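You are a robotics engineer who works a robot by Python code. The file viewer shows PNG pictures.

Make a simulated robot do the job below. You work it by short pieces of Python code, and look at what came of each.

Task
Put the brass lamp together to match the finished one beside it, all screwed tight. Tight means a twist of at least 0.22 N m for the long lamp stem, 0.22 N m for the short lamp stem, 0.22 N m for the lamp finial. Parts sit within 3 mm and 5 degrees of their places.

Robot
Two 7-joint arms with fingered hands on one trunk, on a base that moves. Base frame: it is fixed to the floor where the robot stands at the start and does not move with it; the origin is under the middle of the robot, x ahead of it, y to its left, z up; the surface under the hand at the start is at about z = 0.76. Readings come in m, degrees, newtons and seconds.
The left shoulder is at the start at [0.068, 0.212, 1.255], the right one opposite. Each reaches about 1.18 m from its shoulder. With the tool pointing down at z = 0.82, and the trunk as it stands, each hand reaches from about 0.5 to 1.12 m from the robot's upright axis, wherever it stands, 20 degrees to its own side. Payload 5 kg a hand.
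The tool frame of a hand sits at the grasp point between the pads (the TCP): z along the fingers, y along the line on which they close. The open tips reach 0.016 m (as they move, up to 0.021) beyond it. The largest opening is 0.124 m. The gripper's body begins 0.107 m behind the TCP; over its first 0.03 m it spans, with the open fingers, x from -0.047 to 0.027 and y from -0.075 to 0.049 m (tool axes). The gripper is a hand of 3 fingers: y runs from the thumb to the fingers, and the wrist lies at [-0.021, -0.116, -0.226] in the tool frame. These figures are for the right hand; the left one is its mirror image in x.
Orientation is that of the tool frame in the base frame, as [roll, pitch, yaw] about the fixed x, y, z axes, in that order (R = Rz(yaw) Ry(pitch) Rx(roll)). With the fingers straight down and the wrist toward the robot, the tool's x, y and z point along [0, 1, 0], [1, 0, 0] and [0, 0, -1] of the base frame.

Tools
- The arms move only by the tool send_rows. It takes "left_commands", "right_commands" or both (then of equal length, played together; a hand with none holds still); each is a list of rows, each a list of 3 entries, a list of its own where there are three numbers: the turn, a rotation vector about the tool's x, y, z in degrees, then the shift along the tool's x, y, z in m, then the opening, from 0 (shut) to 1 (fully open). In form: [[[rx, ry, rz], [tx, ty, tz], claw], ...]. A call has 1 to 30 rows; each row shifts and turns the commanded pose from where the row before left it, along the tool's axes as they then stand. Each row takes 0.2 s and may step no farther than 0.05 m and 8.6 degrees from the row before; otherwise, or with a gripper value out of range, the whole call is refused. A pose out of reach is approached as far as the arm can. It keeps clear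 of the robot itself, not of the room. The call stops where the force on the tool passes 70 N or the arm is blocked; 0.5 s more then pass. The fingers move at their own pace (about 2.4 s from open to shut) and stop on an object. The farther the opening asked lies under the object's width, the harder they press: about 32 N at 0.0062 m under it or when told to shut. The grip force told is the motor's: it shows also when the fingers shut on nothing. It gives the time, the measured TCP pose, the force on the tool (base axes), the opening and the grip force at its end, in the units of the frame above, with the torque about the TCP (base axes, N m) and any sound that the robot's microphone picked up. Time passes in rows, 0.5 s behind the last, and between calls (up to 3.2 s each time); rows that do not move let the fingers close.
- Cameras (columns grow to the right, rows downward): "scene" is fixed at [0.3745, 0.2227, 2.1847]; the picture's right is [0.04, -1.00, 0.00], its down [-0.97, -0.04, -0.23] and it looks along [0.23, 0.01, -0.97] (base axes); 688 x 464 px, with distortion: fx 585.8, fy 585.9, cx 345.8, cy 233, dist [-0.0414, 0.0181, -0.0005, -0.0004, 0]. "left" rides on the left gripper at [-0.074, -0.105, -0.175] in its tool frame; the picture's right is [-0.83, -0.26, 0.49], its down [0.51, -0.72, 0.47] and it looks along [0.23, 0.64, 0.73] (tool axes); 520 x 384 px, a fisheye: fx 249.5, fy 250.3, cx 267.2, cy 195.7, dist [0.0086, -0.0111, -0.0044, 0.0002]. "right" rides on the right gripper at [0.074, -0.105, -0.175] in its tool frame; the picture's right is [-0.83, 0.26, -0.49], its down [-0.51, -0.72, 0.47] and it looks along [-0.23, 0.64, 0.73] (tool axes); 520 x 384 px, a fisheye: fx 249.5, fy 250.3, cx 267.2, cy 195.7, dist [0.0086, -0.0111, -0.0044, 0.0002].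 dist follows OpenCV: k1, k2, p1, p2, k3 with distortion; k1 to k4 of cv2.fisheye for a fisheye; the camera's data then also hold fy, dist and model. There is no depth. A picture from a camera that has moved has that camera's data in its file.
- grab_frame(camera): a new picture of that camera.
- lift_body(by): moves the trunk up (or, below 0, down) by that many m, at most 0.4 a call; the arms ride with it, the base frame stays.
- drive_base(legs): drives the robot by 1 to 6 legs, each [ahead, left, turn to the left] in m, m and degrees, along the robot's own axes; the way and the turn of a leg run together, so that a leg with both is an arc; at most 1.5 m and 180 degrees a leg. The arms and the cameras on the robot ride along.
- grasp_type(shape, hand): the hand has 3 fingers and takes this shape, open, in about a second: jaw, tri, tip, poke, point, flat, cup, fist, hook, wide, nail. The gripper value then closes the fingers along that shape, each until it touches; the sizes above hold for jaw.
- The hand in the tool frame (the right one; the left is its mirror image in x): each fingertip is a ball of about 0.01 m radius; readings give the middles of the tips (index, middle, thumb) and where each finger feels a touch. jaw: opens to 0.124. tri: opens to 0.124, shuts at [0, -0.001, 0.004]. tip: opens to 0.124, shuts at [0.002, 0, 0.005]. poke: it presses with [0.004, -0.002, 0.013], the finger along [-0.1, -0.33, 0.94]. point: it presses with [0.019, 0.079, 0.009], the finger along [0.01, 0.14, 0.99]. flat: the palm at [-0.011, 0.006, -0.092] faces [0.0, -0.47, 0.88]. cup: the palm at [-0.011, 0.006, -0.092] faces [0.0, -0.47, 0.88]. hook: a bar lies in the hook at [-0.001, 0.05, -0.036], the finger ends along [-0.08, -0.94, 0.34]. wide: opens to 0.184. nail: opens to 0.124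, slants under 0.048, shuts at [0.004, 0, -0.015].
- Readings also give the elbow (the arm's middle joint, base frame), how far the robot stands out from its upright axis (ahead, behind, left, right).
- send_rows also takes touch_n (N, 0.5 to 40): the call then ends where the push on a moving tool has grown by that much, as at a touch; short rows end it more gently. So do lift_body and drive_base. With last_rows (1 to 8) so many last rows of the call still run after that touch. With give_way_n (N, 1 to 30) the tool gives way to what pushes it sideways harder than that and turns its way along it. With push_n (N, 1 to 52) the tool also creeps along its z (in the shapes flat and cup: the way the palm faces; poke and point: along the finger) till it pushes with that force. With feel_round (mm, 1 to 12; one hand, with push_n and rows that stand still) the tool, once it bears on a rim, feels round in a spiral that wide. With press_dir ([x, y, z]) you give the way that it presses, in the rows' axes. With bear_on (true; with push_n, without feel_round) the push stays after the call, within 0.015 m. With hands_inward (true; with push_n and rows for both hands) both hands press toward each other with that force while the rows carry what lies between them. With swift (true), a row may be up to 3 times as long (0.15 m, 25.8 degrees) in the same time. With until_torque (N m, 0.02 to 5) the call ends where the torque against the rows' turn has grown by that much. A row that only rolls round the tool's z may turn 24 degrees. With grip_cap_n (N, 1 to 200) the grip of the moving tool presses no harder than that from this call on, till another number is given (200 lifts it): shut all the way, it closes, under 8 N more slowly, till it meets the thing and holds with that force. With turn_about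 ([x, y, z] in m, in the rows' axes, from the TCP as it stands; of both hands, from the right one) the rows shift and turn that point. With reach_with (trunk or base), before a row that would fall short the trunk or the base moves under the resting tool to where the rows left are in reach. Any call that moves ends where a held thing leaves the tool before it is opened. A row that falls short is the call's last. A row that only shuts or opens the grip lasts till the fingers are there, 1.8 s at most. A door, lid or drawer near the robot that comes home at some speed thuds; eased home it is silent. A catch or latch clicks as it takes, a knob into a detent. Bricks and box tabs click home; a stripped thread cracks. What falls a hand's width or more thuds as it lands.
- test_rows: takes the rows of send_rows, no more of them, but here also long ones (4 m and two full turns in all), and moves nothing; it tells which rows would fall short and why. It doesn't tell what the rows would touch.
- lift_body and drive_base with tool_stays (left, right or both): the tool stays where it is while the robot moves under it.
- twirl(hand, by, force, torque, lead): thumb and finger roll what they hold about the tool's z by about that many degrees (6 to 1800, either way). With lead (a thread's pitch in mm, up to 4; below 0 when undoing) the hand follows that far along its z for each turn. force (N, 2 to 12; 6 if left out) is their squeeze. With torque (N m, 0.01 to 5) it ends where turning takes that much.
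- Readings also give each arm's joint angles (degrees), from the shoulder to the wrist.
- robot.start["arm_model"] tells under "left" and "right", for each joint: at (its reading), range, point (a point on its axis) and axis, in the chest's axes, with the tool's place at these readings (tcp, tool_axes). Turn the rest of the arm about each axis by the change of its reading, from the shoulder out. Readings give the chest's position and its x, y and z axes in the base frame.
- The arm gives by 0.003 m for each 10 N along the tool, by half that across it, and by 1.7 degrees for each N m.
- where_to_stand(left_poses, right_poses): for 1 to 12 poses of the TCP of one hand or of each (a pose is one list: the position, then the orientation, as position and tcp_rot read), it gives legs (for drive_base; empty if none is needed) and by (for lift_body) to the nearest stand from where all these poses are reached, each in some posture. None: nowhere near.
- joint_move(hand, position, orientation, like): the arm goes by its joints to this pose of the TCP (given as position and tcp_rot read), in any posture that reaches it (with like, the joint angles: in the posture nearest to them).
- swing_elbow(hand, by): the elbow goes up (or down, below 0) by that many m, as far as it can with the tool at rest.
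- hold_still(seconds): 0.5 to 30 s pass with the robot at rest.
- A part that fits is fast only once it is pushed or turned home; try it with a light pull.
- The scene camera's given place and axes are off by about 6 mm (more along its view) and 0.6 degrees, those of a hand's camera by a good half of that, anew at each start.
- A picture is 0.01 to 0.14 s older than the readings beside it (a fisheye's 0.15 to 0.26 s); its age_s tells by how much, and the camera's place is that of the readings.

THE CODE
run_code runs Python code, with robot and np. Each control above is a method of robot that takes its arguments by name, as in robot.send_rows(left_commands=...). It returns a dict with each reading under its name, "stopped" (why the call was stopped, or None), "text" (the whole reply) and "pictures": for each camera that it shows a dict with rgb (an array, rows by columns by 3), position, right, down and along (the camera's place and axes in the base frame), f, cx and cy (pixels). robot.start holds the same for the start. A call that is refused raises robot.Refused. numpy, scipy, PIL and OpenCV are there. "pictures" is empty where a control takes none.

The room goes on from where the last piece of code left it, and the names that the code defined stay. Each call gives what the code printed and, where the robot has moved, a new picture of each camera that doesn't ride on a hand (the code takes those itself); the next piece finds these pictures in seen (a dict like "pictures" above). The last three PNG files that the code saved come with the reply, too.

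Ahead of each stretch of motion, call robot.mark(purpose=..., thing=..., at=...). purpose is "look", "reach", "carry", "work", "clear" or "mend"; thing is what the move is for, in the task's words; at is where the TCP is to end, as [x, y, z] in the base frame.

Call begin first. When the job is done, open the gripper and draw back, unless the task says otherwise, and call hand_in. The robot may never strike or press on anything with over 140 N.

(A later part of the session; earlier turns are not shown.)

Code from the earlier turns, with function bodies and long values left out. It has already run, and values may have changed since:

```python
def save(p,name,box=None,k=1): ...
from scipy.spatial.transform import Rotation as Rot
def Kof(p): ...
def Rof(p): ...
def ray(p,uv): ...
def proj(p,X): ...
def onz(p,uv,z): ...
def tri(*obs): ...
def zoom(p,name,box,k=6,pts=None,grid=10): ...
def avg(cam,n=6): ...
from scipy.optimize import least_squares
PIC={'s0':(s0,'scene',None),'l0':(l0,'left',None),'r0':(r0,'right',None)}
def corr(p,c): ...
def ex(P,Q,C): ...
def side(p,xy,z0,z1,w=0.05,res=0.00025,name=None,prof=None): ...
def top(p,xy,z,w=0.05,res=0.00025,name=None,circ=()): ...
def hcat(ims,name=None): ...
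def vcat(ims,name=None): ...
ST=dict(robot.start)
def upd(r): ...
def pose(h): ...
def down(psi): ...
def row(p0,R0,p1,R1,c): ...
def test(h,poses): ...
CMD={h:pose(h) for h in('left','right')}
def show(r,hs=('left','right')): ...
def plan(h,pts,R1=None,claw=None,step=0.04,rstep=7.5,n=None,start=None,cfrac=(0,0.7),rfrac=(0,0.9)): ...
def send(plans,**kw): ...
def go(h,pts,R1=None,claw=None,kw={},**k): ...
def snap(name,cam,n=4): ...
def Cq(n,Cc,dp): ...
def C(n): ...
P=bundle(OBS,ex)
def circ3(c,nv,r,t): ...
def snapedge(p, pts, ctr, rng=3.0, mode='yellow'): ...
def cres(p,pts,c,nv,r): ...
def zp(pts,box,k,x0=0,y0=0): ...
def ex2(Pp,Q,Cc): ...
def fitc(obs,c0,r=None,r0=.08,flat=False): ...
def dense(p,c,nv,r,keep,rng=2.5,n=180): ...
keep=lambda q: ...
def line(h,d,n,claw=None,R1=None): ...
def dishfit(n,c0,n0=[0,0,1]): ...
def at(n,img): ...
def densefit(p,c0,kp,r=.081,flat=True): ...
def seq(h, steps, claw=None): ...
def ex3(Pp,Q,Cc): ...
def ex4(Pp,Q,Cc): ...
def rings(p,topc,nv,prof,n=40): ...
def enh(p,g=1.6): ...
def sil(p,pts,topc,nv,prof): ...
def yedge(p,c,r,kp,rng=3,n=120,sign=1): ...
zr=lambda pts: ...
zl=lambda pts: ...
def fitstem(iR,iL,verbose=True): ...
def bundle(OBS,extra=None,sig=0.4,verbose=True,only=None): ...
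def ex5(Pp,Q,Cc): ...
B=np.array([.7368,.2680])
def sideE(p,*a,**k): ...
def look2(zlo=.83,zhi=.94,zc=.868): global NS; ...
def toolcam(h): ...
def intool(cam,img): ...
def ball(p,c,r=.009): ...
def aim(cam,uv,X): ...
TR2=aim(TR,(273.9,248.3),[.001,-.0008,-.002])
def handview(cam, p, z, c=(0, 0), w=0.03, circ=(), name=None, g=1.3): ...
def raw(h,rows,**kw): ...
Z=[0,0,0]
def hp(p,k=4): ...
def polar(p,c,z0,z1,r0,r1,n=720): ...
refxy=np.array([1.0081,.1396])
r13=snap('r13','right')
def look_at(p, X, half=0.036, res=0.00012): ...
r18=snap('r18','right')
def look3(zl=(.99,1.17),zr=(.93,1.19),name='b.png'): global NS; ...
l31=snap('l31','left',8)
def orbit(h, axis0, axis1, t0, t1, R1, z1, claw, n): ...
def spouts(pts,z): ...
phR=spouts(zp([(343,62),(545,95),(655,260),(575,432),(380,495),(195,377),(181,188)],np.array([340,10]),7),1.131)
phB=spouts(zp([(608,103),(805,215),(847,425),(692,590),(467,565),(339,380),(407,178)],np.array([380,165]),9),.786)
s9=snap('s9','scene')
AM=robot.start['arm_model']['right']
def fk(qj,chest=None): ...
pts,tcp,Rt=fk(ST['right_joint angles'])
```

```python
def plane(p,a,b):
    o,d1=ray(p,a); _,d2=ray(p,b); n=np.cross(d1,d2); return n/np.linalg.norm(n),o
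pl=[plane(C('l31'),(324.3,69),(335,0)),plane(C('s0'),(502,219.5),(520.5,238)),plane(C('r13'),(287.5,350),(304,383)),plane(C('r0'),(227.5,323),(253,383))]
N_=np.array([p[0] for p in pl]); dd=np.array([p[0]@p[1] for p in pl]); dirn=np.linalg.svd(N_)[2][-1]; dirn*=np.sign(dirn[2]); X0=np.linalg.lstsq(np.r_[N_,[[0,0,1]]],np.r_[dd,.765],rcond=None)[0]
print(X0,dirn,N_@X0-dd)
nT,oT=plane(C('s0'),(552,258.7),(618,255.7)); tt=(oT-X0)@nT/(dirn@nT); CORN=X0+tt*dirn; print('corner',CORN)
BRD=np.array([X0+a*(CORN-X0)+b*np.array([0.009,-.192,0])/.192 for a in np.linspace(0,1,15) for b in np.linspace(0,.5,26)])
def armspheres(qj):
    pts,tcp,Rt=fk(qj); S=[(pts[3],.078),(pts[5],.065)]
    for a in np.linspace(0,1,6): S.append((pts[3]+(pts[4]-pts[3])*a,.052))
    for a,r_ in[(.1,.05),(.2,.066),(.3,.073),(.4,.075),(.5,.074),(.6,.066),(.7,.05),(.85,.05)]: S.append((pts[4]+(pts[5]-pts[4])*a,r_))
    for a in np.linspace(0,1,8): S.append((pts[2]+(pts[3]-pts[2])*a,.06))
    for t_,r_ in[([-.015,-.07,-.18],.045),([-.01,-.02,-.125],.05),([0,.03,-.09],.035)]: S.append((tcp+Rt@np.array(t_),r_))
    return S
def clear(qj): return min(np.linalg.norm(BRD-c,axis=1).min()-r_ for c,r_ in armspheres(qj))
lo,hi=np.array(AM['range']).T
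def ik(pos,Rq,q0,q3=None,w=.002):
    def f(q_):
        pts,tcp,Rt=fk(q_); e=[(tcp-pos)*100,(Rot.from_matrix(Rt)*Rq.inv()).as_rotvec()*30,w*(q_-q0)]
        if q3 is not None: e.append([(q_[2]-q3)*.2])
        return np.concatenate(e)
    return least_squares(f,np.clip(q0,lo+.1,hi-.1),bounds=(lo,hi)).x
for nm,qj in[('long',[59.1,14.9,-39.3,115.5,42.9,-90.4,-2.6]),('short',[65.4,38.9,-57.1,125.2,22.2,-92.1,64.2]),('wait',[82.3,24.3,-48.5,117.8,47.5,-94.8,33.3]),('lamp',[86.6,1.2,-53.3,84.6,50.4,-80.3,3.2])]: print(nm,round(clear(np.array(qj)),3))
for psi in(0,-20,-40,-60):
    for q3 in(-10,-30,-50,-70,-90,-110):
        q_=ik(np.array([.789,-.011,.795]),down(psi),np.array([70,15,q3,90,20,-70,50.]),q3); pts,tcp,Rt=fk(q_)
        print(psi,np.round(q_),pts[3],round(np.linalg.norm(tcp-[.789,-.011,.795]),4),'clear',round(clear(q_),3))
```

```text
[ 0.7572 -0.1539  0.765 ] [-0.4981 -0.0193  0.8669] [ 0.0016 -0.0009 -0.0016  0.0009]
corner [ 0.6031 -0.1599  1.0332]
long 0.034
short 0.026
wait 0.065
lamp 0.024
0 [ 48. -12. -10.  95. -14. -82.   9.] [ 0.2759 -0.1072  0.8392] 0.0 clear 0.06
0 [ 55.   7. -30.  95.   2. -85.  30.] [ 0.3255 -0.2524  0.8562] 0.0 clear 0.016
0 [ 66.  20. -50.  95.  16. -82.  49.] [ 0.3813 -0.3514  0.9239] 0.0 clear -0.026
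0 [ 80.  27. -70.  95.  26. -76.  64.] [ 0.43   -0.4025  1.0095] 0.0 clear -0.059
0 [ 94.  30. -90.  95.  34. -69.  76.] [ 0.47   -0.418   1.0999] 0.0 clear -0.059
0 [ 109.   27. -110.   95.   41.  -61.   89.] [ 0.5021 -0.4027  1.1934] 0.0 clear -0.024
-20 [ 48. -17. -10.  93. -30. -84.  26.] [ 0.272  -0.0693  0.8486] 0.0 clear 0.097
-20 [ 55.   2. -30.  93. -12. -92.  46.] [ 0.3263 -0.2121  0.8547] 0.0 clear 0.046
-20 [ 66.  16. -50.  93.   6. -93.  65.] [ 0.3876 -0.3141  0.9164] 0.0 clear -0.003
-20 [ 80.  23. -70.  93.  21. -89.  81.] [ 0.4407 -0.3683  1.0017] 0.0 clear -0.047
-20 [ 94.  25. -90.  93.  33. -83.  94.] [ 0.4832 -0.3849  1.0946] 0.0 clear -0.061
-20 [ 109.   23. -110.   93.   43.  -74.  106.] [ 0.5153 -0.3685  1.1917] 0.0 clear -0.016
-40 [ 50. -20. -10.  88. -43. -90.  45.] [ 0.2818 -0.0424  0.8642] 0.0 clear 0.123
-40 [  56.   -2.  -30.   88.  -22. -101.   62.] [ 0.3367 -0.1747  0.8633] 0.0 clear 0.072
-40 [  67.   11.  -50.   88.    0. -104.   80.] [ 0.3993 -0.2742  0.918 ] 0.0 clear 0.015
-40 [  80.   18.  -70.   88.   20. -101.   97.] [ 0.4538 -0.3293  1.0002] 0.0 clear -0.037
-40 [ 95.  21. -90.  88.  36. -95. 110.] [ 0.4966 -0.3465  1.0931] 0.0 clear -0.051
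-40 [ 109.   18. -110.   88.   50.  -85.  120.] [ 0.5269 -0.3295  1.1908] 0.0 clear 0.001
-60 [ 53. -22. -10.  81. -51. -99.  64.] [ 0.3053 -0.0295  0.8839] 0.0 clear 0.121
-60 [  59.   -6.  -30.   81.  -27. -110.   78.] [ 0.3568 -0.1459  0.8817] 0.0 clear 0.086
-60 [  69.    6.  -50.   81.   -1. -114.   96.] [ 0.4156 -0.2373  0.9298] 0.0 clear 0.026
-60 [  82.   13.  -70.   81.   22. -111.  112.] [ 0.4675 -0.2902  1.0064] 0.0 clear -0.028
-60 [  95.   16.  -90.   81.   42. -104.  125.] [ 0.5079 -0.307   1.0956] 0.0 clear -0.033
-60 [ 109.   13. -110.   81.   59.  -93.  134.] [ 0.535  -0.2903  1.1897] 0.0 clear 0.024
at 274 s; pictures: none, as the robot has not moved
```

```python
def jac(q_):
    pts,tcp,Rt=fk(q_); J=np.zeros((6,7))
    for i in range(7):
        d=q_.copy(); d[i]+=.01; p2,t2,R2=fk(d); J[:3,i]=(t2-tcp)/np.radians(.01); J[3:,i]=Rot.from_matrix(R2@Rt.T).as_rotvec()/np.radians(.01)
    return J,tcp,Rt
def simrows(q0,p0,R0,rows):
    q_=np.array(q0,float); p,Rr=np.array(p0,float),R0; out=[]
    for a,t,c in rows:
        p=p+Rr.apply(t); Rr=Rr*Rot.from_rotvec(np.radians(a))
        for it in range(3):
            J,tcp,Rt=jac(q_); e=np.r_[p-tcp,(Rr*Rot.from_matrix(Rt).inv()).as_rotvec()]; q_=q_+np.degrees(np.linalg.pinv(J)@e)
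        out.append(q_.copy())
    return out
def simpath(q0,pts,R1,**k):
    _,tcp,Rt=fk(np.array(q0,float)); st=(tcp,Rot.from_matrix(Rt)); rows,_,_=plan('right',pts,R1,start=st,**k); return simrows(q0,*st,rows)
print(np.round(simpath([69.2,9.3,-22.1,105.9,11.6,-108.1,25.0],[[.66,.04,1.0],[.609,.092,.955]],down(60))[-1]),'real [63.3, 13.5, -37.9, 117.4, 44.5, -95.9, 0.2]')
print(np.round(simpath([61.5,14.2,-38.5,116.6,44.5,-93.4,-0.9],[[.612,.1,.97],[.67,.18,1.03],[.737,.269,1.029]],down(60))[-1]),'real [88.3, 0.3, -51.8, 84.3, 51.7, -83.0, 3.7]')
print(np.round(simpath([82.6,24.1,-48.5,117.6,47.6,-95.1,33.3],[[.63,-.05,1.0],[.6215,-.078,.935]],down(0))[-1]),'real [70.3, 37.9, -52.8, 129.6, 28.7, -100.6, 63.5]')
print(np.round(simpath([66.8,38.6,-55.7,126.3,24.2,-94.5,63.7],[[.6255,-.074,.98],[.65,.03,1.09],[.705,.19,1.135],[.738,.2705,1.128]],down(60))[-1]),'real [100.2, 1.5, -55.9, 82.2, 61.2, -83.2, 8.7]')
LAMP=np.array([np.r_[B,z] for z in np.linspace(.76,1.158,20)]); REF=np.array([np.r_[refxy,z] for z in np.linspace(.76,1.236,20)])
def clears(qj):
    S=armspheres(qj); pts,tcp,Rt=fk(qj); S2=S+[(tcp+Rt@np.array(t_),r_) for t_,r_ in[([0,.035,0],.015),([0,-.035,0],.015),([0,.05,-.05],.025),([0,-.055,-.06],.025),([.074,-.105,-.175],.025)]]
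    f=lambda O,S,r0:min(np.linalg.norm(O-c,axis=1).min()-r_-r0 for c,r_ in S)
    return np.round([f(BRD,S2,0),f(LAMP,S2,.01),f(REF,S2,.07),f(np.array([[.615,.009,.86]]),S2,0)],3)
qa=simpath(ST['right_joint angles'],[[.739,.269,1.19]],pose('right')[1])[-1]
qb=ik(np.array([.789,-.011,.88]),down(-20),np.array([55,-10,-15,93,-30,-90,35.]),-15); print(np.round(qa),np.round(qb))
for a in np.linspace(0,1,11): q_=qa+(qb-qa)*a; pts,tcp,Rt=fk(q_); print(round(a,1),tcp,pts[3],clears(q_))
```

```text
[  58.    7.  -32.  117.   40. -101.   -6.] real [63.3, 13.5, -37.9, 117.4, 44.5, -95.9, 0.2]
[ 82.  -6. -42.  84.  42. -89.  -3.] real [88.3, 0.3, -51.8, 84.3, 51.7, -83.0, 3.7]
[  67.   36.  -50.  129.   27. -102.   60.] real [70.3, 37.9, -52.8, 129.6, 28.7, -100.6, 63.5]
[100.   2. -56.  83.  61. -83.   9.] real [100.2, 1.5, -55.9, 82.2, 61.2, -83.2, 8.7]
[126.   3. -84.  85.  65. -85.  71.] [ 54. -13. -15.  97. -26. -96.  28.]
0.0 [0.739 0.269 1.19 ] [ 0.537  -0.2022  1.3527] [0.249 0.021 0.165 0.411]
0.1 [0.7342 0.2951 1.1796] [ 0.5444 -0.1898  1.2966] [0.192 0.02  0.188 0.407]
0.2 [0.7351 0.3115 1.1739] [ 0.5449 -0.1779  1.24  ] [0.137 0.024 0.199 0.351]
0.3 [0.7427 0.3164 1.1695] [ 0.5385 -0.1665  1.1837] [0.086 0.021 0.197 0.298]
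0.4 [0.7571 0.308  1.1622] [ 0.5252 -0.1557  1.1285] [0.045 0.008 0.179 0.25 ]
0.5 [0.7765 0.2855 1.1475] [ 0.5053 -0.1453  1.0753] [ 0.03  -0.013  0.148  0.209]
0.6 [0.7976 0.2486 1.1216] [ 0.4789 -0.1353  1.0248] [0.049 0.005 0.107 0.18 ]
0.7 [0.8154 0.1984 1.0815] [ 0.4464 -0.1257  0.9777] [0.084 0.049 0.067 0.164]
0.8 [0.8241 0.1365 1.0265] [ 0.4082 -0.1165  0.9349] [0.091 0.056 0.049 0.14 ]
0.9 [0.8171 0.0656 0.958 ] [ 0.3648 -0.1076  0.897 ] [0.081 0.089 0.077 0.113]
1.0 [ 0.789 -0.011  0.88 ] [ 0.3169 -0.0988  0.8646] [0.069 0.14  0.145 0.087]
at 274 s; pictures: none, as the robot has not moved
```

```python
for psi in(0,-20,-40):
    for q3 in(-120,-130,-140):
        q_=ik(np.array([.789,-.011,.795]),down(psi),np.array([115,15,q3,90,50,-60,110.]),q3); pts,tcp,Rt=fk(q_)
        print(psi,np.round(q_),pts[3],round(np.linalg.norm(tcp-[.789,-.011,.795]),4),clears(q_))
print('swing down at')
for pos,psi in[([.739,.269,1.19],10),([.76,.12,1.15],-10),([.72,.12,1.05],-10),([.70,.10,.98],-10),([.66,.10,.98],-20)]:
    out=[]
    for q3 in(-90,-70,-50,-30,-15):
        q_=ik(np.array(pos),down(psi),np.array([90,5,q3,100,30,-90,60.]),q3); out.append((round(q_[2]),round(q_[5]),float(clears(q_)[0]),float(clears(q_)[1])))
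    print(pos,psi,out)
print('rows only'); 
for q_ in simpath(qa,[[.765,.14,1.17],[.785,.01,1.0],[.789,-.011,.795]],down(-20))[::2]: print(np.round(q_),fk(q_)[1],clears(q_))
```

```text
0 [ 116.   25. -120.   95.   44.  -55.   95.] [ 0.5149 -0.3823  1.2414] 0.0 [-0.006  0.177  0.132  0.096]
0 [ 122.   20. -130.   95.   46.  -50.  102.] [ 0.5246 -0.3516  1.2894] 0.0 [0.013 0.177 0.132 0.096]
0 [ 128.   14. -140.   95.   48.  -43.  111.] [ 0.5301 -0.3088  1.3357] 0.0 [0.033 0.177 0.132 0.096]
-20 [ 116.   20. -120.   93.   48.  -68.  111.] [ 0.5268 -0.3467  1.2413] 0.0 [0.008 0.14  0.145 0.097]
-20 [ 122.   16. -130.   93.   53.  -62.  117.] [ 0.5343 -0.3143  1.2904] 0.0 [0.03  0.14  0.145 0.097]
-20 [ 128.   10. -140.   93.   58.  -54.  123.] [ 0.5364 -0.2697  1.3371] 0.0 [0.052 0.14  0.145 0.097]
-40 [ 116.   15. -120.   88.   57.  -78.  125.] [ 0.5366 -0.3072  1.2402] 0.0 [0.028 0.121 0.154 0.108]
-40 [ 122.   11. -130.   88.   63.  -71.  129.] [ 0.5414 -0.2744  1.2885] 0.0 [0.053 0.121 0.154 0.108]
-40 [ 128.    5. -140.   88.   71.  -63.  133.] [ 0.5402 -0.2304  1.3333] 0.0 [0.08  0.121 0.154 0.108]
swing down at
[0.739, 0.269, 1.19] 10 [(-90, -81, 0.284, 0.021), (-70, -96, 0.163, 0.021), (-50, -109, 0.073, 0.021), (-31, -114, 0.134, 0.021), (-29, -114, 0.133, 0.021)]
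[0.76, 0.12, 1.15] -10 [(-90, -91, 0.251, 0.116), (-70, -106, 0.132, 0.116), (-53, -115, 0.047, 0.117), (-39, -115, 0.03, 0.114), (-19, -115, 0.156, 0.115)]
[0.72, 0.12, 1.05] -10 [(-90, -94, 0.174, 0.1), (-70, -107, 0.06, 0.1), (-52, -115, 0.034, 0.101), (-28, -115, 0.158, 0.099), (-22, -113, 0.182, 0.103)]
[0.7, 0.1, 0.98] -10 [(-90, -94, 0.11, 0.114), (-70, -106, 0.043, 0.114), (-50, -114, 0.049, 0.114), (-30, -112, 0.14, 0.114), (-21, -107, 0.179, 0.114)]
[0.66, 0.1, 0.98] -20 [(-90, -104, 0.113, 0.128), (-72, -115, 0.039, 0.128), (-61, -115, 0.037, 0.13), (-30, -115, 0.193, 0.128), (-26, -112, 0.204, 0.127)]
rows only
[126.   5. -84.  86.  65. -86.  72.] [0.7422 0.2537 1.1897] [0.248 0.022 0.154 0.402]
[126.  11. -85.  91.  64. -87.  74.] [0.7564 0.1854 1.1816] [0.244 0.065 0.113 0.365]
[124.  19. -86.  96.  63. -87.  76.] [0.7694 0.1133 1.1564] [0.232 0.13  0.096 0.321]
[121.  24. -89.  99.  59. -86.  80.] [0.7777 0.0588 1.1016] [0.208 0.149 0.105 0.263]
[117.  27. -92. 101.  54. -85.  85.] [0.7833 0.0204 1.034 ] [0.156 0.138 0.121 0.205]
[112.  27. -95. 100.  49. -83.  91.] [0.7864 0.0025 0.9583] [0.094 0.138 0.133 0.154]
[107.  26. -98.  97.  44. -82.  97.] [ 0.7882 -0.0072  0.8808] [0.031 0.139 0.142 0.12 ]
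[ 103.   25. -100.   94.   39.  -79.  100.] [ 0.789  -0.0109  0.8106] [-0.025  0.14   0.145  0.098]
at 274 s; pictures: none, as the robot has not moved
```

```python
way=[[.765,.14,1.175],[.785,.01,1.04],[.7885,-.0105,.94]]
print(np.min([clears(q_) for q_ in simpath(qa,way,down(-30))[2:]],0))
robot.mark(purpose='clear',thing='short lamp stem',at=[.739,.269,1.185])
r=raw('right',[[Z,[-.001,-.0008,0],.33],[Z,Z,0.38]])
p0=CMD['right'][0]
r=go('right',[p0+[0,0,.078]],step=0.03)
robot.mark(purpose='reach',thing='lamp bowl',at=[.789,-.011,.795])
r=go('right',way,down(-30),0.42,step=0.042)
q_=np.array(ST['right_joint angles']); print(clears(q_))
qu=ik(pose('right')[0],pose('right')[1],q_,-130); print(np.round(qu),fk(qu)[0][3],clears(qu))
for q2 in simpath(qu,[[.789,-.011,.79]],down(-30))[::2]: print(np.round(q2),fk(q2)[1],clears(q2))
```

```text
[0.084 0.062 0.097 0.149]
t 275.2 stopped: None
  right {'position': [0.738, 0.2692, 1.1062], 'tcp_rot': [179.8, 0.1, 100.4], 'contact_force': [0.0, -0.4, -0.3], 'wrist_torque': [0.03, -0.02, -0.03], 'finger_gap': 0.0491, 'gripper_force': 0.2, 'shape': 'tip', 'fingertips': [[0.0014, 0.0331, 0.006], [-0.0125, -0.0045, -0.0592], [-0.0007, -0.035, 0.003]], 'joint angles': [121.5, 3.8, -88.3, 87.3, 60.0, -82.2, 75.2], 'elbow': [0.5431, -0.2086, 1.31]}
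  + right joints allow a turn about the tool's z of : [100.0, -150.0]
  err mm right [-0.6996  1.3311 -0.399 ] [-0.   0.  -0.3]
t 276.4 stopped: None
  right {'position': [0.7381, 0.2691, 1.1832], 'tcp_rot': [179.9, 0.1, 100.4], 'contact_force': [0.6, 0.0, -0.4], 'wrist_torque': [-0.06, 0.0, 0.01], 'finger_gap': 0.0497, 'gripper_force': 0.0, 'shape': 'tip', 'fingertips': [[0.0014, 0.0331, 0.006], [-0.0137, -0.0037, -0.0572], [0.0, -0.0344, 0.0029]], 'joint angles': [125.2, 3.1, -84.2, 84.9, 64.1, -85.5, 71.7], 'elbow': [0.5376, -0.2024, 1.3456]}
  + right joints allow a turn about the tool's z of : [90.0, -140.0]
  err mm right [-0.5996  1.2311 -1.399 ] [-0.0183  0.0983 -0.3002]
t 279.2 stopped: None
  right {'position': [0.7859, -0.0108, 0.9404], 'tcp_rot': [-179.8, 0.1, 59.8], 'contact_force': [-0.3, -0.1, -1.2], 'wrist_torque': [0.0, 0.01, 0.0], 'finger_gap': 0.052, 'gripper_force': 0.0, 'shape': 'tip', 'fingertips': [[0.0002, 0.0362, 0.0047], [-0.0137, -0.0037, -0.0572], [-0.0002, -0.0359, 0.004]], 'joint angles': [111.1, 24.9, -94.8, 97.6, 49.2, -93.0, 104.4], 'elbow': [0.5175, -0.3802, 1.2164]}
  + right joints allow a turn about the tool's z of : [80.0, -250.0]
  err mm right [-2.6 -0.3  0.4] [ 0.0138  0.2232 -0.2002]
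[0.079 0.127 0.151 0.148]
[ 137.   15. -130.   98.   71.  -68.  119.] [ 0.5134 -0.3052  1.4076] [0.158 0.127 0.152 0.147]
[ 136.   14. -130.   97.   70.  -68.  120.] [ 0.7862 -0.0108  0.9267] [0.148 0.127 0.151 0.141]
[ 132.   13. -133.   95.   65.  -66.  123.] [ 0.7875 -0.0109  0.8652] [0.101 0.127 0.15  0.116]
[ 126.   11. -134.   92.   61.  -64.  126.] [ 0.7887 -0.011   0.8037] [0.059 0.128 0.15  0.101]
at 279 s; pictures: scene
```

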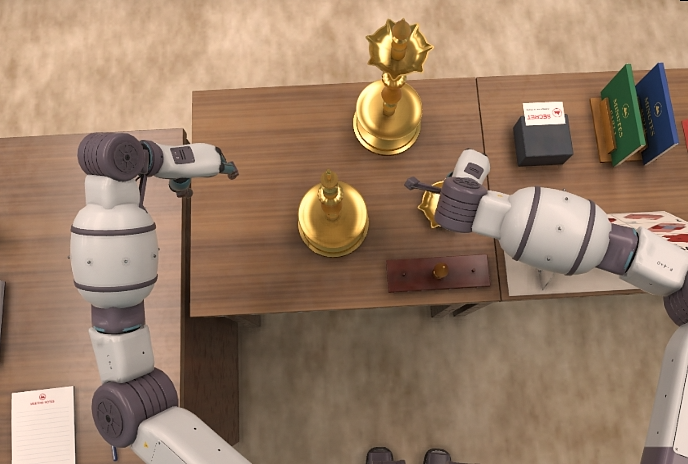

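```python
r=upd(robot.swing_elbow(hand='right',by=0.19)); show(r,['right'])
q_=np.array(ST['right_joint angles']); cs=[clears(q2) for q2 in simpath(q_,[[.789,-.011,.79]],down(-30))]; print(np.min(cs,0))
if np.min(cs,0)[0]>.035:
    r=go('right',[[.7905,-.0105,.835]],step=0.03); print(clears(np.array(ST['right_joint angles'])))
```

```text
t 281.0 stopped: None
  right {'position': [0.7866, -0.0107, 0.9392], 'tcp_rot': [-179.8, 0.1, 59.3], 'contact_force': [-1.0, -0.4, -1.3], 'wrist_torque': [0.04, -0.06, 0.0], 'finger_gap': 0.052, 'gripper_force': 0.0, 'shape': 'tip', 'fingertips': [[0.0002, 0.0362, 0.0047], [-0.0137, -0.0037, -0.0572], [-0.0002, -0.0359, 0.004]], 'joint angles': [137.5, 14.3, -130.1, 97.6, 70.8, -68.2, 119.3], 'elbow': [0.5159, -0.304, 1.4078]}
[0.051 0.127 0.149 0.101]
t 282.7 stopped: None
  right {'position': [0.7893, -0.0093, 0.8323], 'tcp_rot': [-179.9, 0.1, 59.4], 'contact_force': [0.4, -0.1, 0.1], 'wrist_torque': [-0.02, 0.02, -0.03], 'finger_gap': 0.052, 'gripper_force': 0.1, 'shape': 'tip', 'fingertips': [[0.0002, 0.0362, 0.0047], [-0.0137, -0.0037, -0.0572], [-0.0002, -0.0359, 0.004]], 'joint angles': [123.9, 15.2, -126.4, 93.0, 59.3, -70.5, 121.3], 'elbow': [0.5367, -0.3102, 1.3024]}
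  + right joints allow a turn about the tool's z of : [90.0, -70.0]
  err mm right [-1.2  1.2 -2.7] [-0.0359  0.1368 -0.6001]
[0.063 0.125 0.15  0.105]
at 283 s; pictures: scene
```

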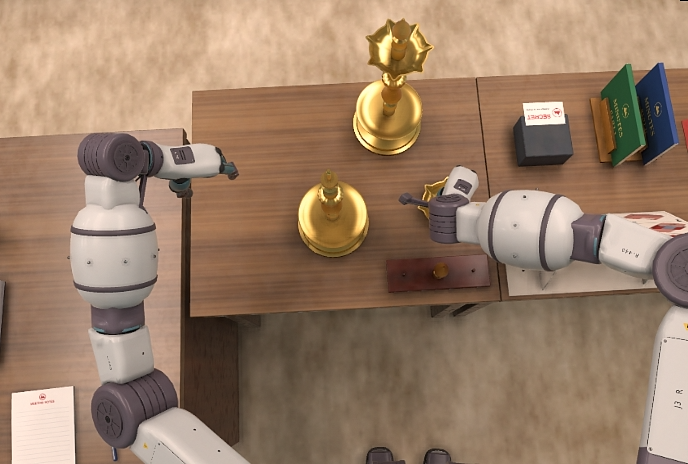

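```python
r25=snap('r25','right'); l33=snap('l33','left',8)
zf=pose('right')[0][2]-.801
hcat([handview(TR2,r25,zf,circ=(.004,.015),g=1),zoom(r25,None,(170,180,330,360),4),side(C('l33'),P['bowl'],.75,.90,.06,.00025)],'a.png')
```

```text
r25 cam in tool [ 0.0717 -0.1069 -0.1769] [-0.2316  0.6432  0.7299]
l33 cam in tool [-0.0738 -0.1081 -0.1761] [0.2317 0.6397 0.7329]
at 283 s; pictures: a.png
```

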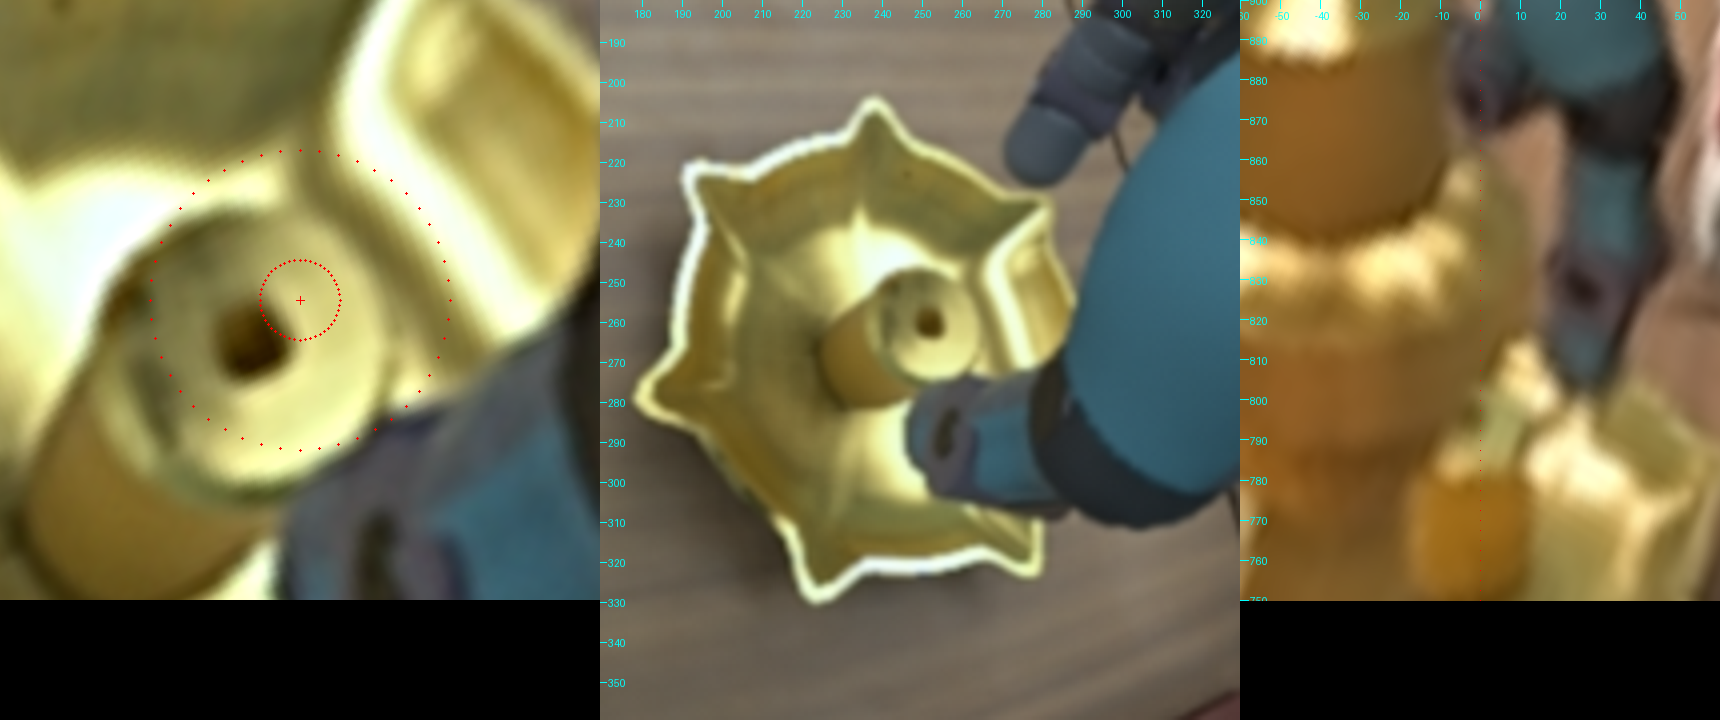

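```python
d=down(-30).apply([.0016,-.0006,0]); c0=CMD['right']
r=send({'right':seq('right',[(d+[0,0,-.012],2),([0,0,-.0235],4)],claw=.38)},touch_n=4); print(clears(np.array(ST['right_joint angles'])))
```

```text
t 284.6 stopped: None
  right {'position': [0.7876, -0.0089, 0.7988], 'tcp_rot': [-179.9, 0.1, 59.4], 'contact_force': [1.5, -0.9, 0.6], 'wrist_torque': [0.04, -0.02, 0.01], 'finger_gap': 0.0435, 'gripper_force': 0.0, 'shape': 'tip', 'fingertips': [[-0.0008, 0.0337, 0.0047], [-0.0137, -0.0037, -0.0572], [-0.0008, -0.034, 0.0045]], 'joint angles': [119.7, 15.5, -124.4, 91.1, 55.7, -71.4, 121.1], 'elbow': [0.5374, -0.3116, 1.2653]}
  + right joints allow a turn about the tool's z of : [90.0, -70.0]
  err mm right [-3.1804 -0.0856 -0.7   ] [-0.0359  0.1368 -0.6001]
[0.032 0.123 0.148 0.101]
at 285 s; pictures: scene
```

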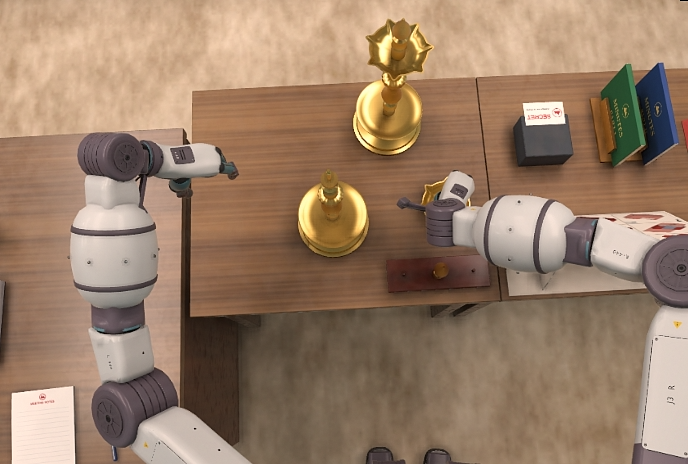

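```python
r26=snap('r26','right'); l34=snap('l34','left',8)
zf=pose('right')[0][2]-.800; print(zf)
hcat([handview(TR2,r26,zf,circ=(.004,.015),g=1),zoom(r26,None,(170,170,330,350),4),side(C('l34'),P['bowl'],.75,.90,.06,.00025)],'a.png')
```

```text
r26 cam in tool [ 0.0754 -0.1053 -0.1753] [-0.2322  0.6422  0.7306]
l34 cam in tool [-0.074  -0.1079 -0.1761] [0.2328 0.6391 0.7331]
-0.0012000000000000899
at 285 s; pictures: a.png
```

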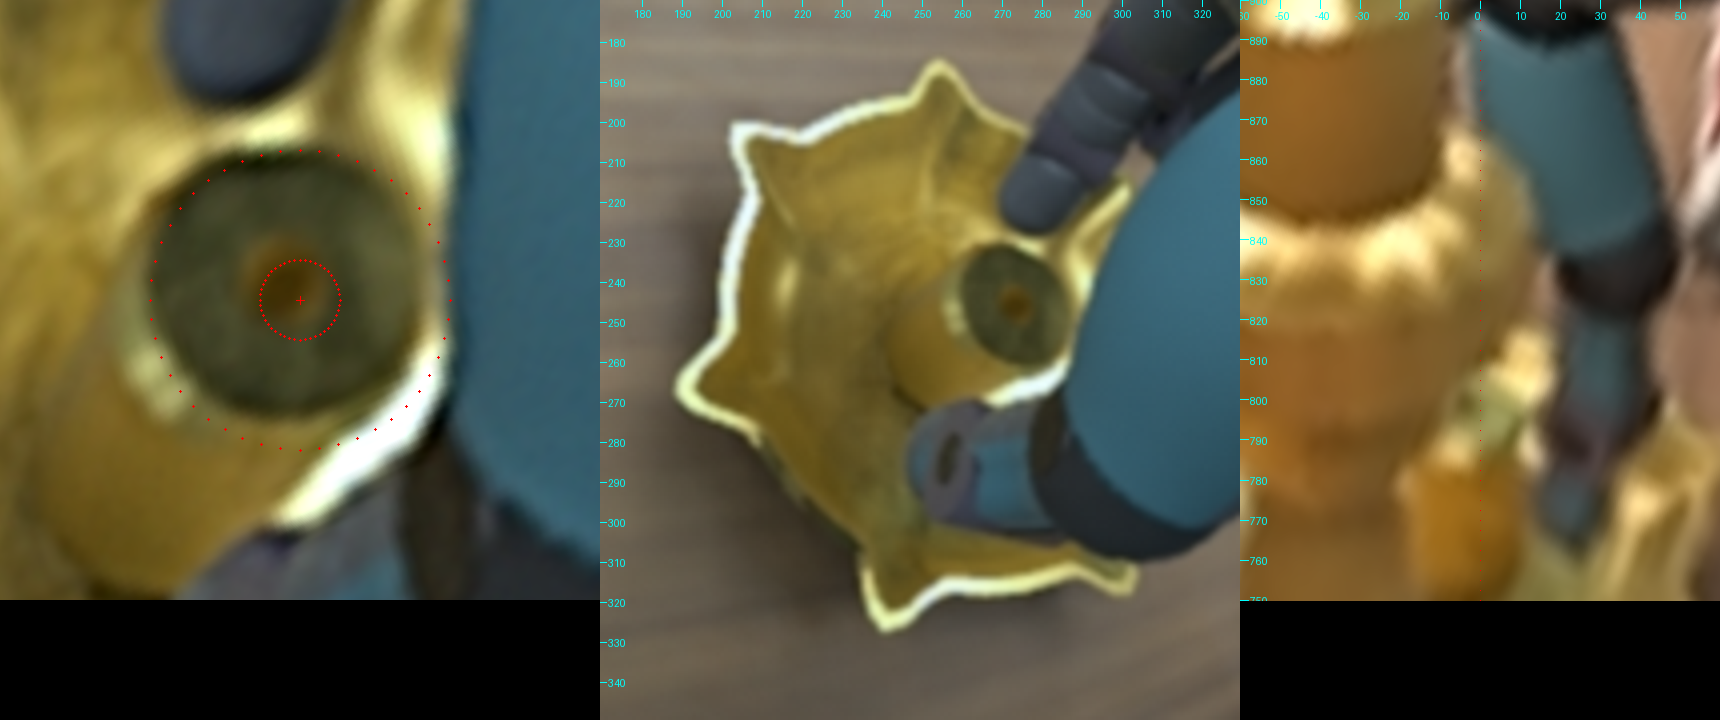

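```python
r=raw('right',[[Z,[.0005,.002,.002],.3],[Z,Z,0.0],[Z,Z,0.0],[Z,Z,0.0],[Z,Z,0.0],[Z,Z,0.0]])
r27=snap('r27','right')
hcat([handview(TR2,r27,-.003,circ=(.004,.015),g=1),zoom(r27,None,(170,170,330,350),4)],'a.png')
q_=np.array(ST['right_joint angles']); way=[CMD['right'][0]+[0,.002,.08],[.78,.04,1.06],[.76,.15,1.2],[.738,.27,1.208]]
tr=simpath(q_,way,down(45),rfrac=(.25,.92))
for q2 in tr[::2]: print(np.round(q2),fk(q2)[1],clears(q2))
```

```text
t 287.1 stopped: None
  right {'position': [0.7907, -0.0093, 0.7969], 'tcp_rot': [-180.0, 0.0, 59.5], 'contact_force': [0.2, 0.5, 1.1], 'wrist_torque': [0.0, -0.03, 0.03], 'finger_gap': 0.0208, 'gripper_force': 31.8, 'shape': 'tip', 'fingertips': [[0.0015, 0.019, 0.0046], [-0.0121, -0.0045, -0.0706], [-0.0028, -0.0217, 0.0034]], 'joint angles': [119.5, 15.6, -124.5, 90.7, 55.5, -71.2, 121.0], 'elbow': [0.5388, -0.3128, 1.2618]}
  + left_mean force : [-0.14, 0.1, -0.35]
  + right_mean force : [0.21, 0.08, 0.1]
  + right_touch : [[0.0026, 0.0122, 0.0053], None, [-0.0013, -0.0156, 0.0026]]
  + right joints allow a turn about the tool's z of : [90.0, -70.0]
  err mm right [-2.0624  0.0813 -0.6   ] [ 0.   0.  -0.5]
r27 cam in tool [ 0.0722 -0.106  -0.1741] [-0.2327  0.6419  0.7306]
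[ 121.   16. -124.   92.   56.  -72.  120.] [ 0.7917 -0.0101  0.8112] [0.041 0.126 0.147 0.105]
[ 126.   17. -122.   95.   61.  -74.  118.] [ 0.7928 -0.0073  0.8787] [0.09  0.123 0.144 0.128]
[ 131.   18. -119.   97.   65.  -76.  113.] [0.7898 0.0043 0.9528] [0.149 0.114 0.138 0.157]
[ 136.   21. -116.  100.   67.  -71.   99.] [0.7835 0.0261 1.0244] [0.203 0.121 0.121 0.199]
[ 140.   22. -112.  101.   72.  -65.   83.] [0.7768 0.0551 1.0934] [0.246 0.156 0.105 0.254]
[ 142.   22. -108.   98.   79.  -61.   66.] [0.7699 0.0936 1.1574] [0.289 0.152 0.098 0.315]
[ 141.   18. -103.   92.   87.  -58.   49.] [0.7596 0.1521 1.2003] [0.338 0.094 0.114 0.365]
[138.  12. -98.  86.  93. -56.  33.] [0.7461 0.2257 1.207 ] [0.333 0.037 0.163 0.396]
[139.   8. -98.  83.  93. -56.  35.] [0.738 0.27  1.208] [0.334 0.035 0.193 0.417]
at 287 s; pictures: scene, a.png
```

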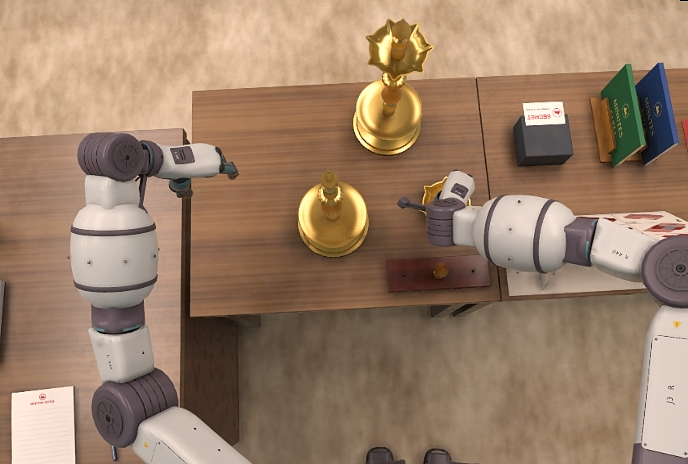

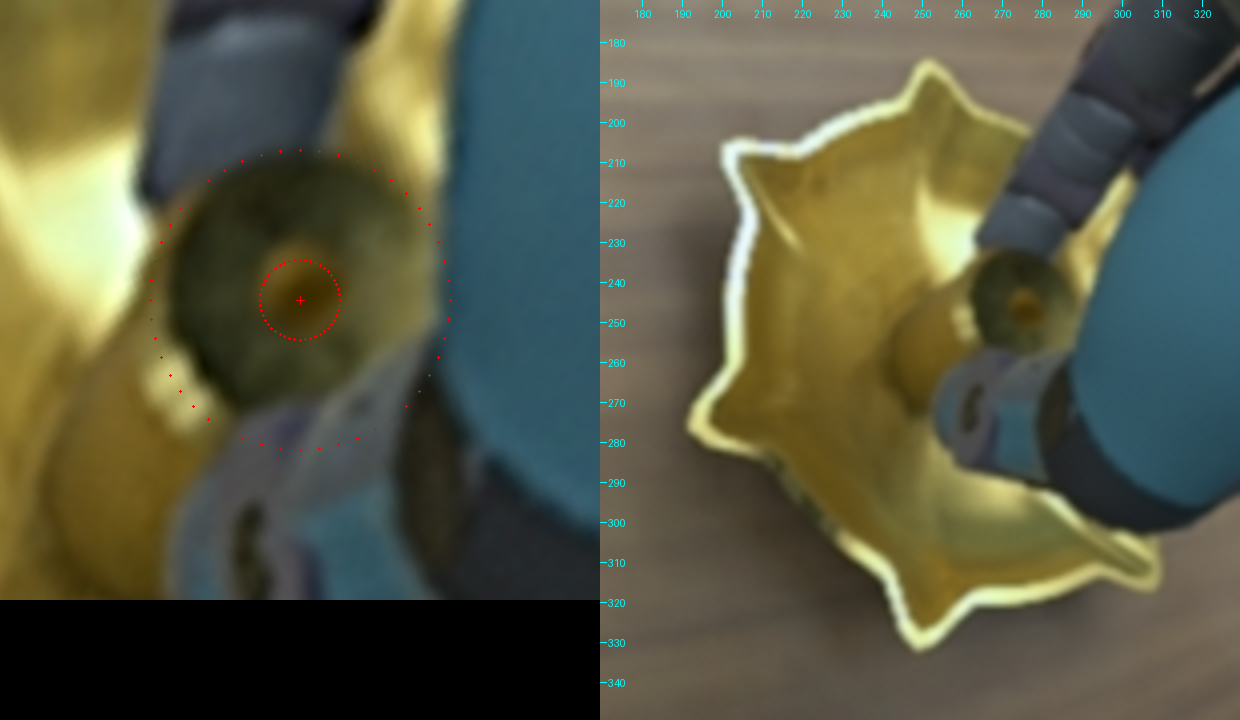

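```python
CMD['right']=(np.array([.7903,-.0093,.7972]),Rot.from_euler('xyz',[180,.05,59.5],degrees=True))
robot.mark(purpose='carry',thing='lamp bowl',at=[.738,.27,1.143])
p0=CMD['right'][0]
pr=plan('right',[p0+[0,.001,.08],[.78,.04,1.06],[.76,.15,1.207],[.738,.2695,1.205]],down(42),step=0.036,rfrac=(.25,.92)); print(len(pr[0]))
pl_=plan('left',[CMD['left'][0]+[0,0,.07]],n=len(pr[0]))
r=send({'right':pr,'left':pl_})
```

```text
18
t 291.2 stopped: None
  right {'position': [0.7391, 0.2687, 1.2032], 'tcp_rot': [-180.0, 0.2, 131.9], 'contact_force': [0.1, -0.1, -3.5], 'wrist_torque': [-0.02, -0.01, 0.0], 'finger_gap': 0.021, 'gripper_force': 31.9, 'shape': 'tip', 'fingertips': [[0.0015, 0.019, 0.0046], [-0.0119, -0.0029, -0.0713], [0.0, -0.0231, 0.0033]], 'joint angles': [138.5, 7.5, -98.3, 83.5, 90.5, -57.3, 38.8], 'elbow': [0.5134, -0.2399, 1.4328]}
  left {'position': [0.7465, 0.5191, 1.1047], 'tcp_rot': [-179.8, -0.2, 25.0], 'contact_force': [0.3, 0.5, -0.4], 'wrist_torque': [0.01, 0.03, 0.0], 'finger_gap': 0.079, 'gripper_force': 0.1, 'shape': 'tip', 'fingertips': [[0.0001, 0.0479, 0.0048], [0.0131, -0.0048, -0.0564], [0.0003, -0.0493, 0.0035]], 'joint angles': [83.0, 55.6, -23.1, 74.5, 92.0, -100.2, -53.7], 'elbow': [0.3236, 0.5992, 1.1253]}
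  + right_touch : [[0.0017, 0.0128, 0.0051], None, [0.0015, -0.015, 0.0034]]
  + left joints allow a turn about the tool's z of : [110.0, -230.0]
  + right joints allow a turn about the tool's z of : [120.0, -110.0]
  err mm right [ 1.1 -0.8 -1.8] [-0.1487 -0.1337 -0.1   ]
  err mm left [ 1.5 -0.9 -0.3] [ 0.2658 -0.0967  0.0003]
at 291 s; pictures: scene
```

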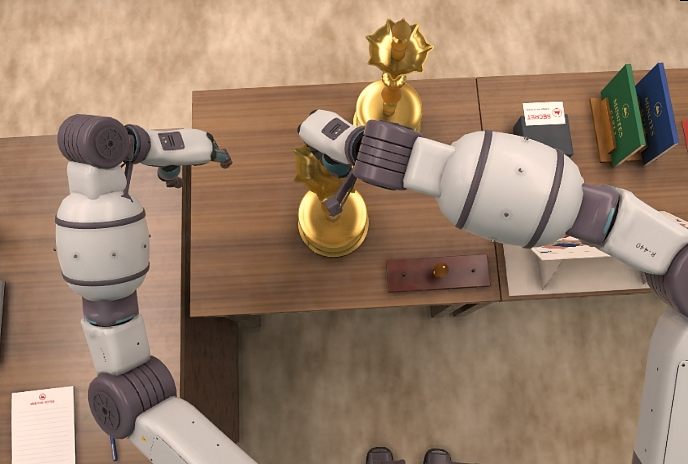

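```python
l35=snap('l35','left',6); r28=snap('r28','right',6)
hcat([side(C('l35'),B,1.08,1.25,.08,.0002),sideE(C('r28'),B,.90,1.26,.08,.0004)],'a.png')
hcat([zoom(r27,None,(170,170,330,350),4),zoom(r28,None,(170,170,330,350),4)],'b.png')
```

```text
l35 cam in tool [-0.0744 -0.107  -0.1754] [0.2307 0.6403 0.7328]
r28 cam in tool [ 0.0752 -0.1053 -0.1766] [-0.2287  0.6392  0.7342]
at 291 s; pictures: a.png, b.png
```

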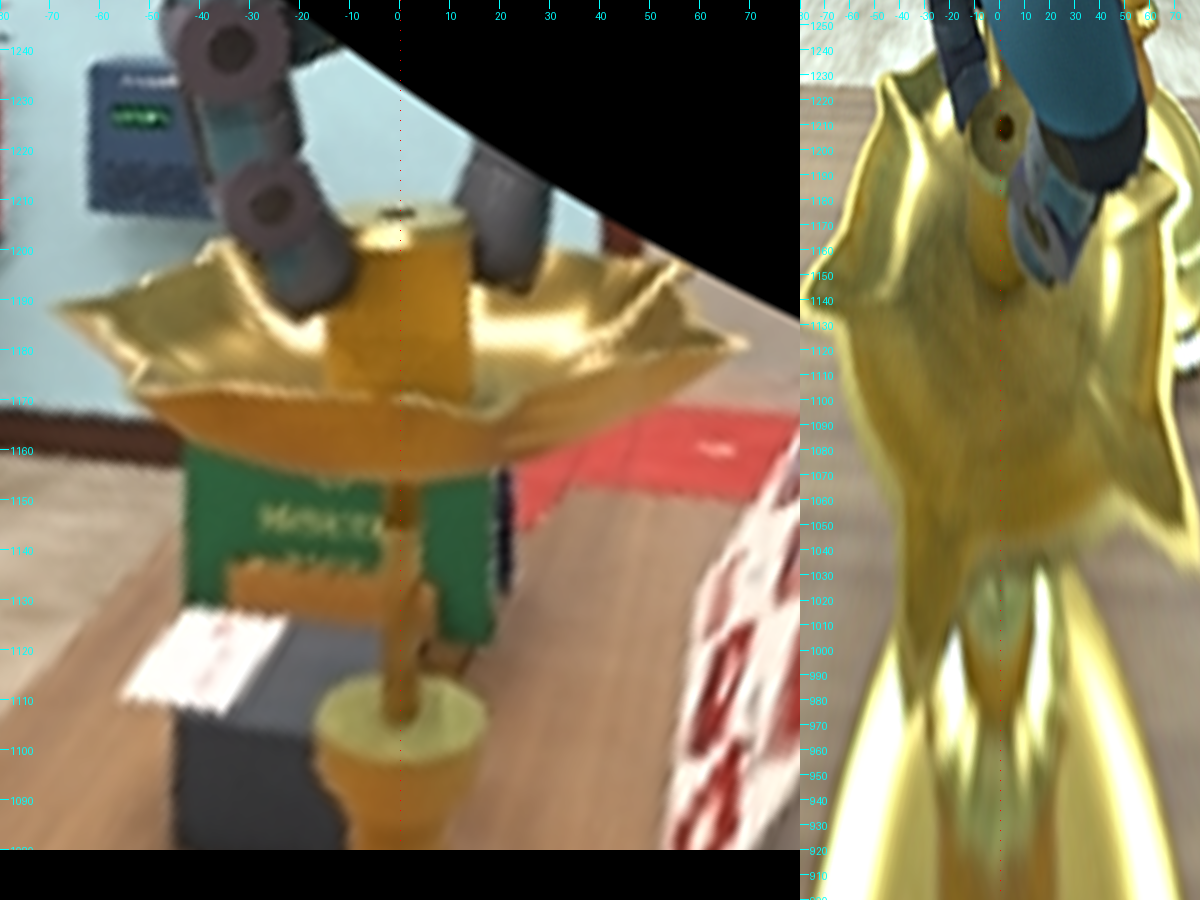

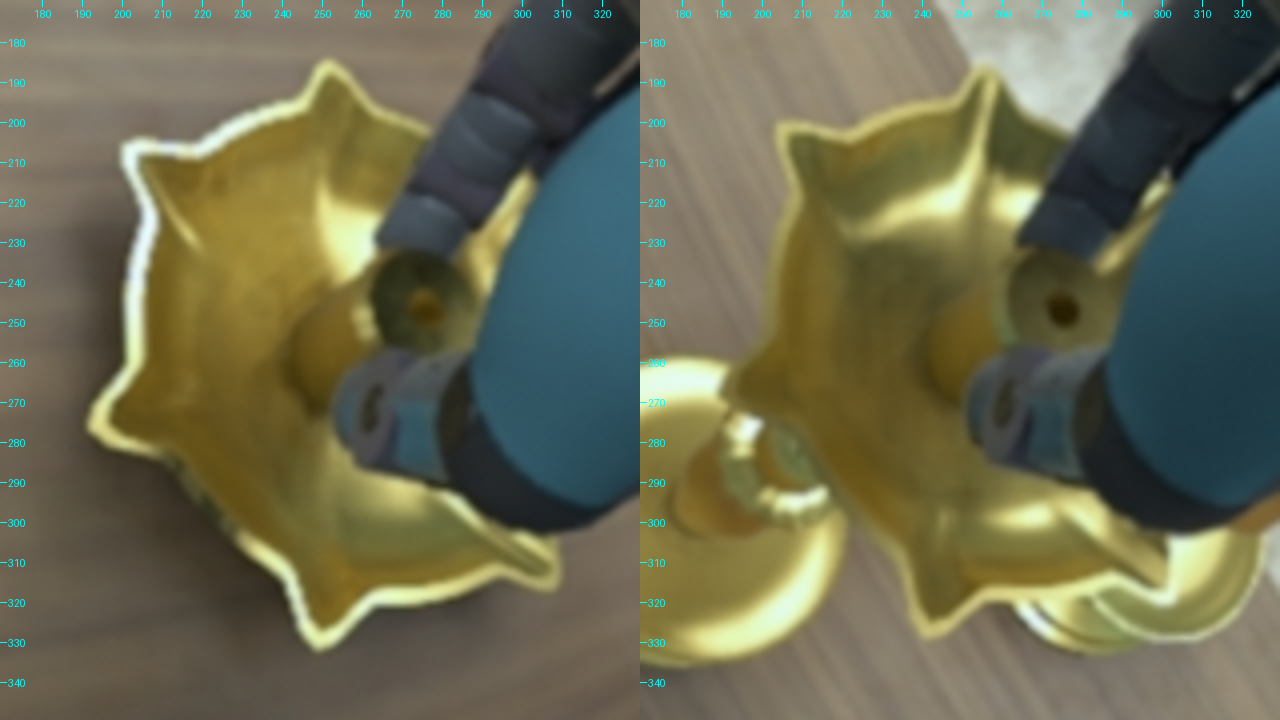

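```python
hcat([zoom(l35,None,(195,0,325,100),7),zoom(enh(r28,1.1),None,(130,245,235,350),7)],'a.png')
```

```text
at 291 s; pictures: a.png
```

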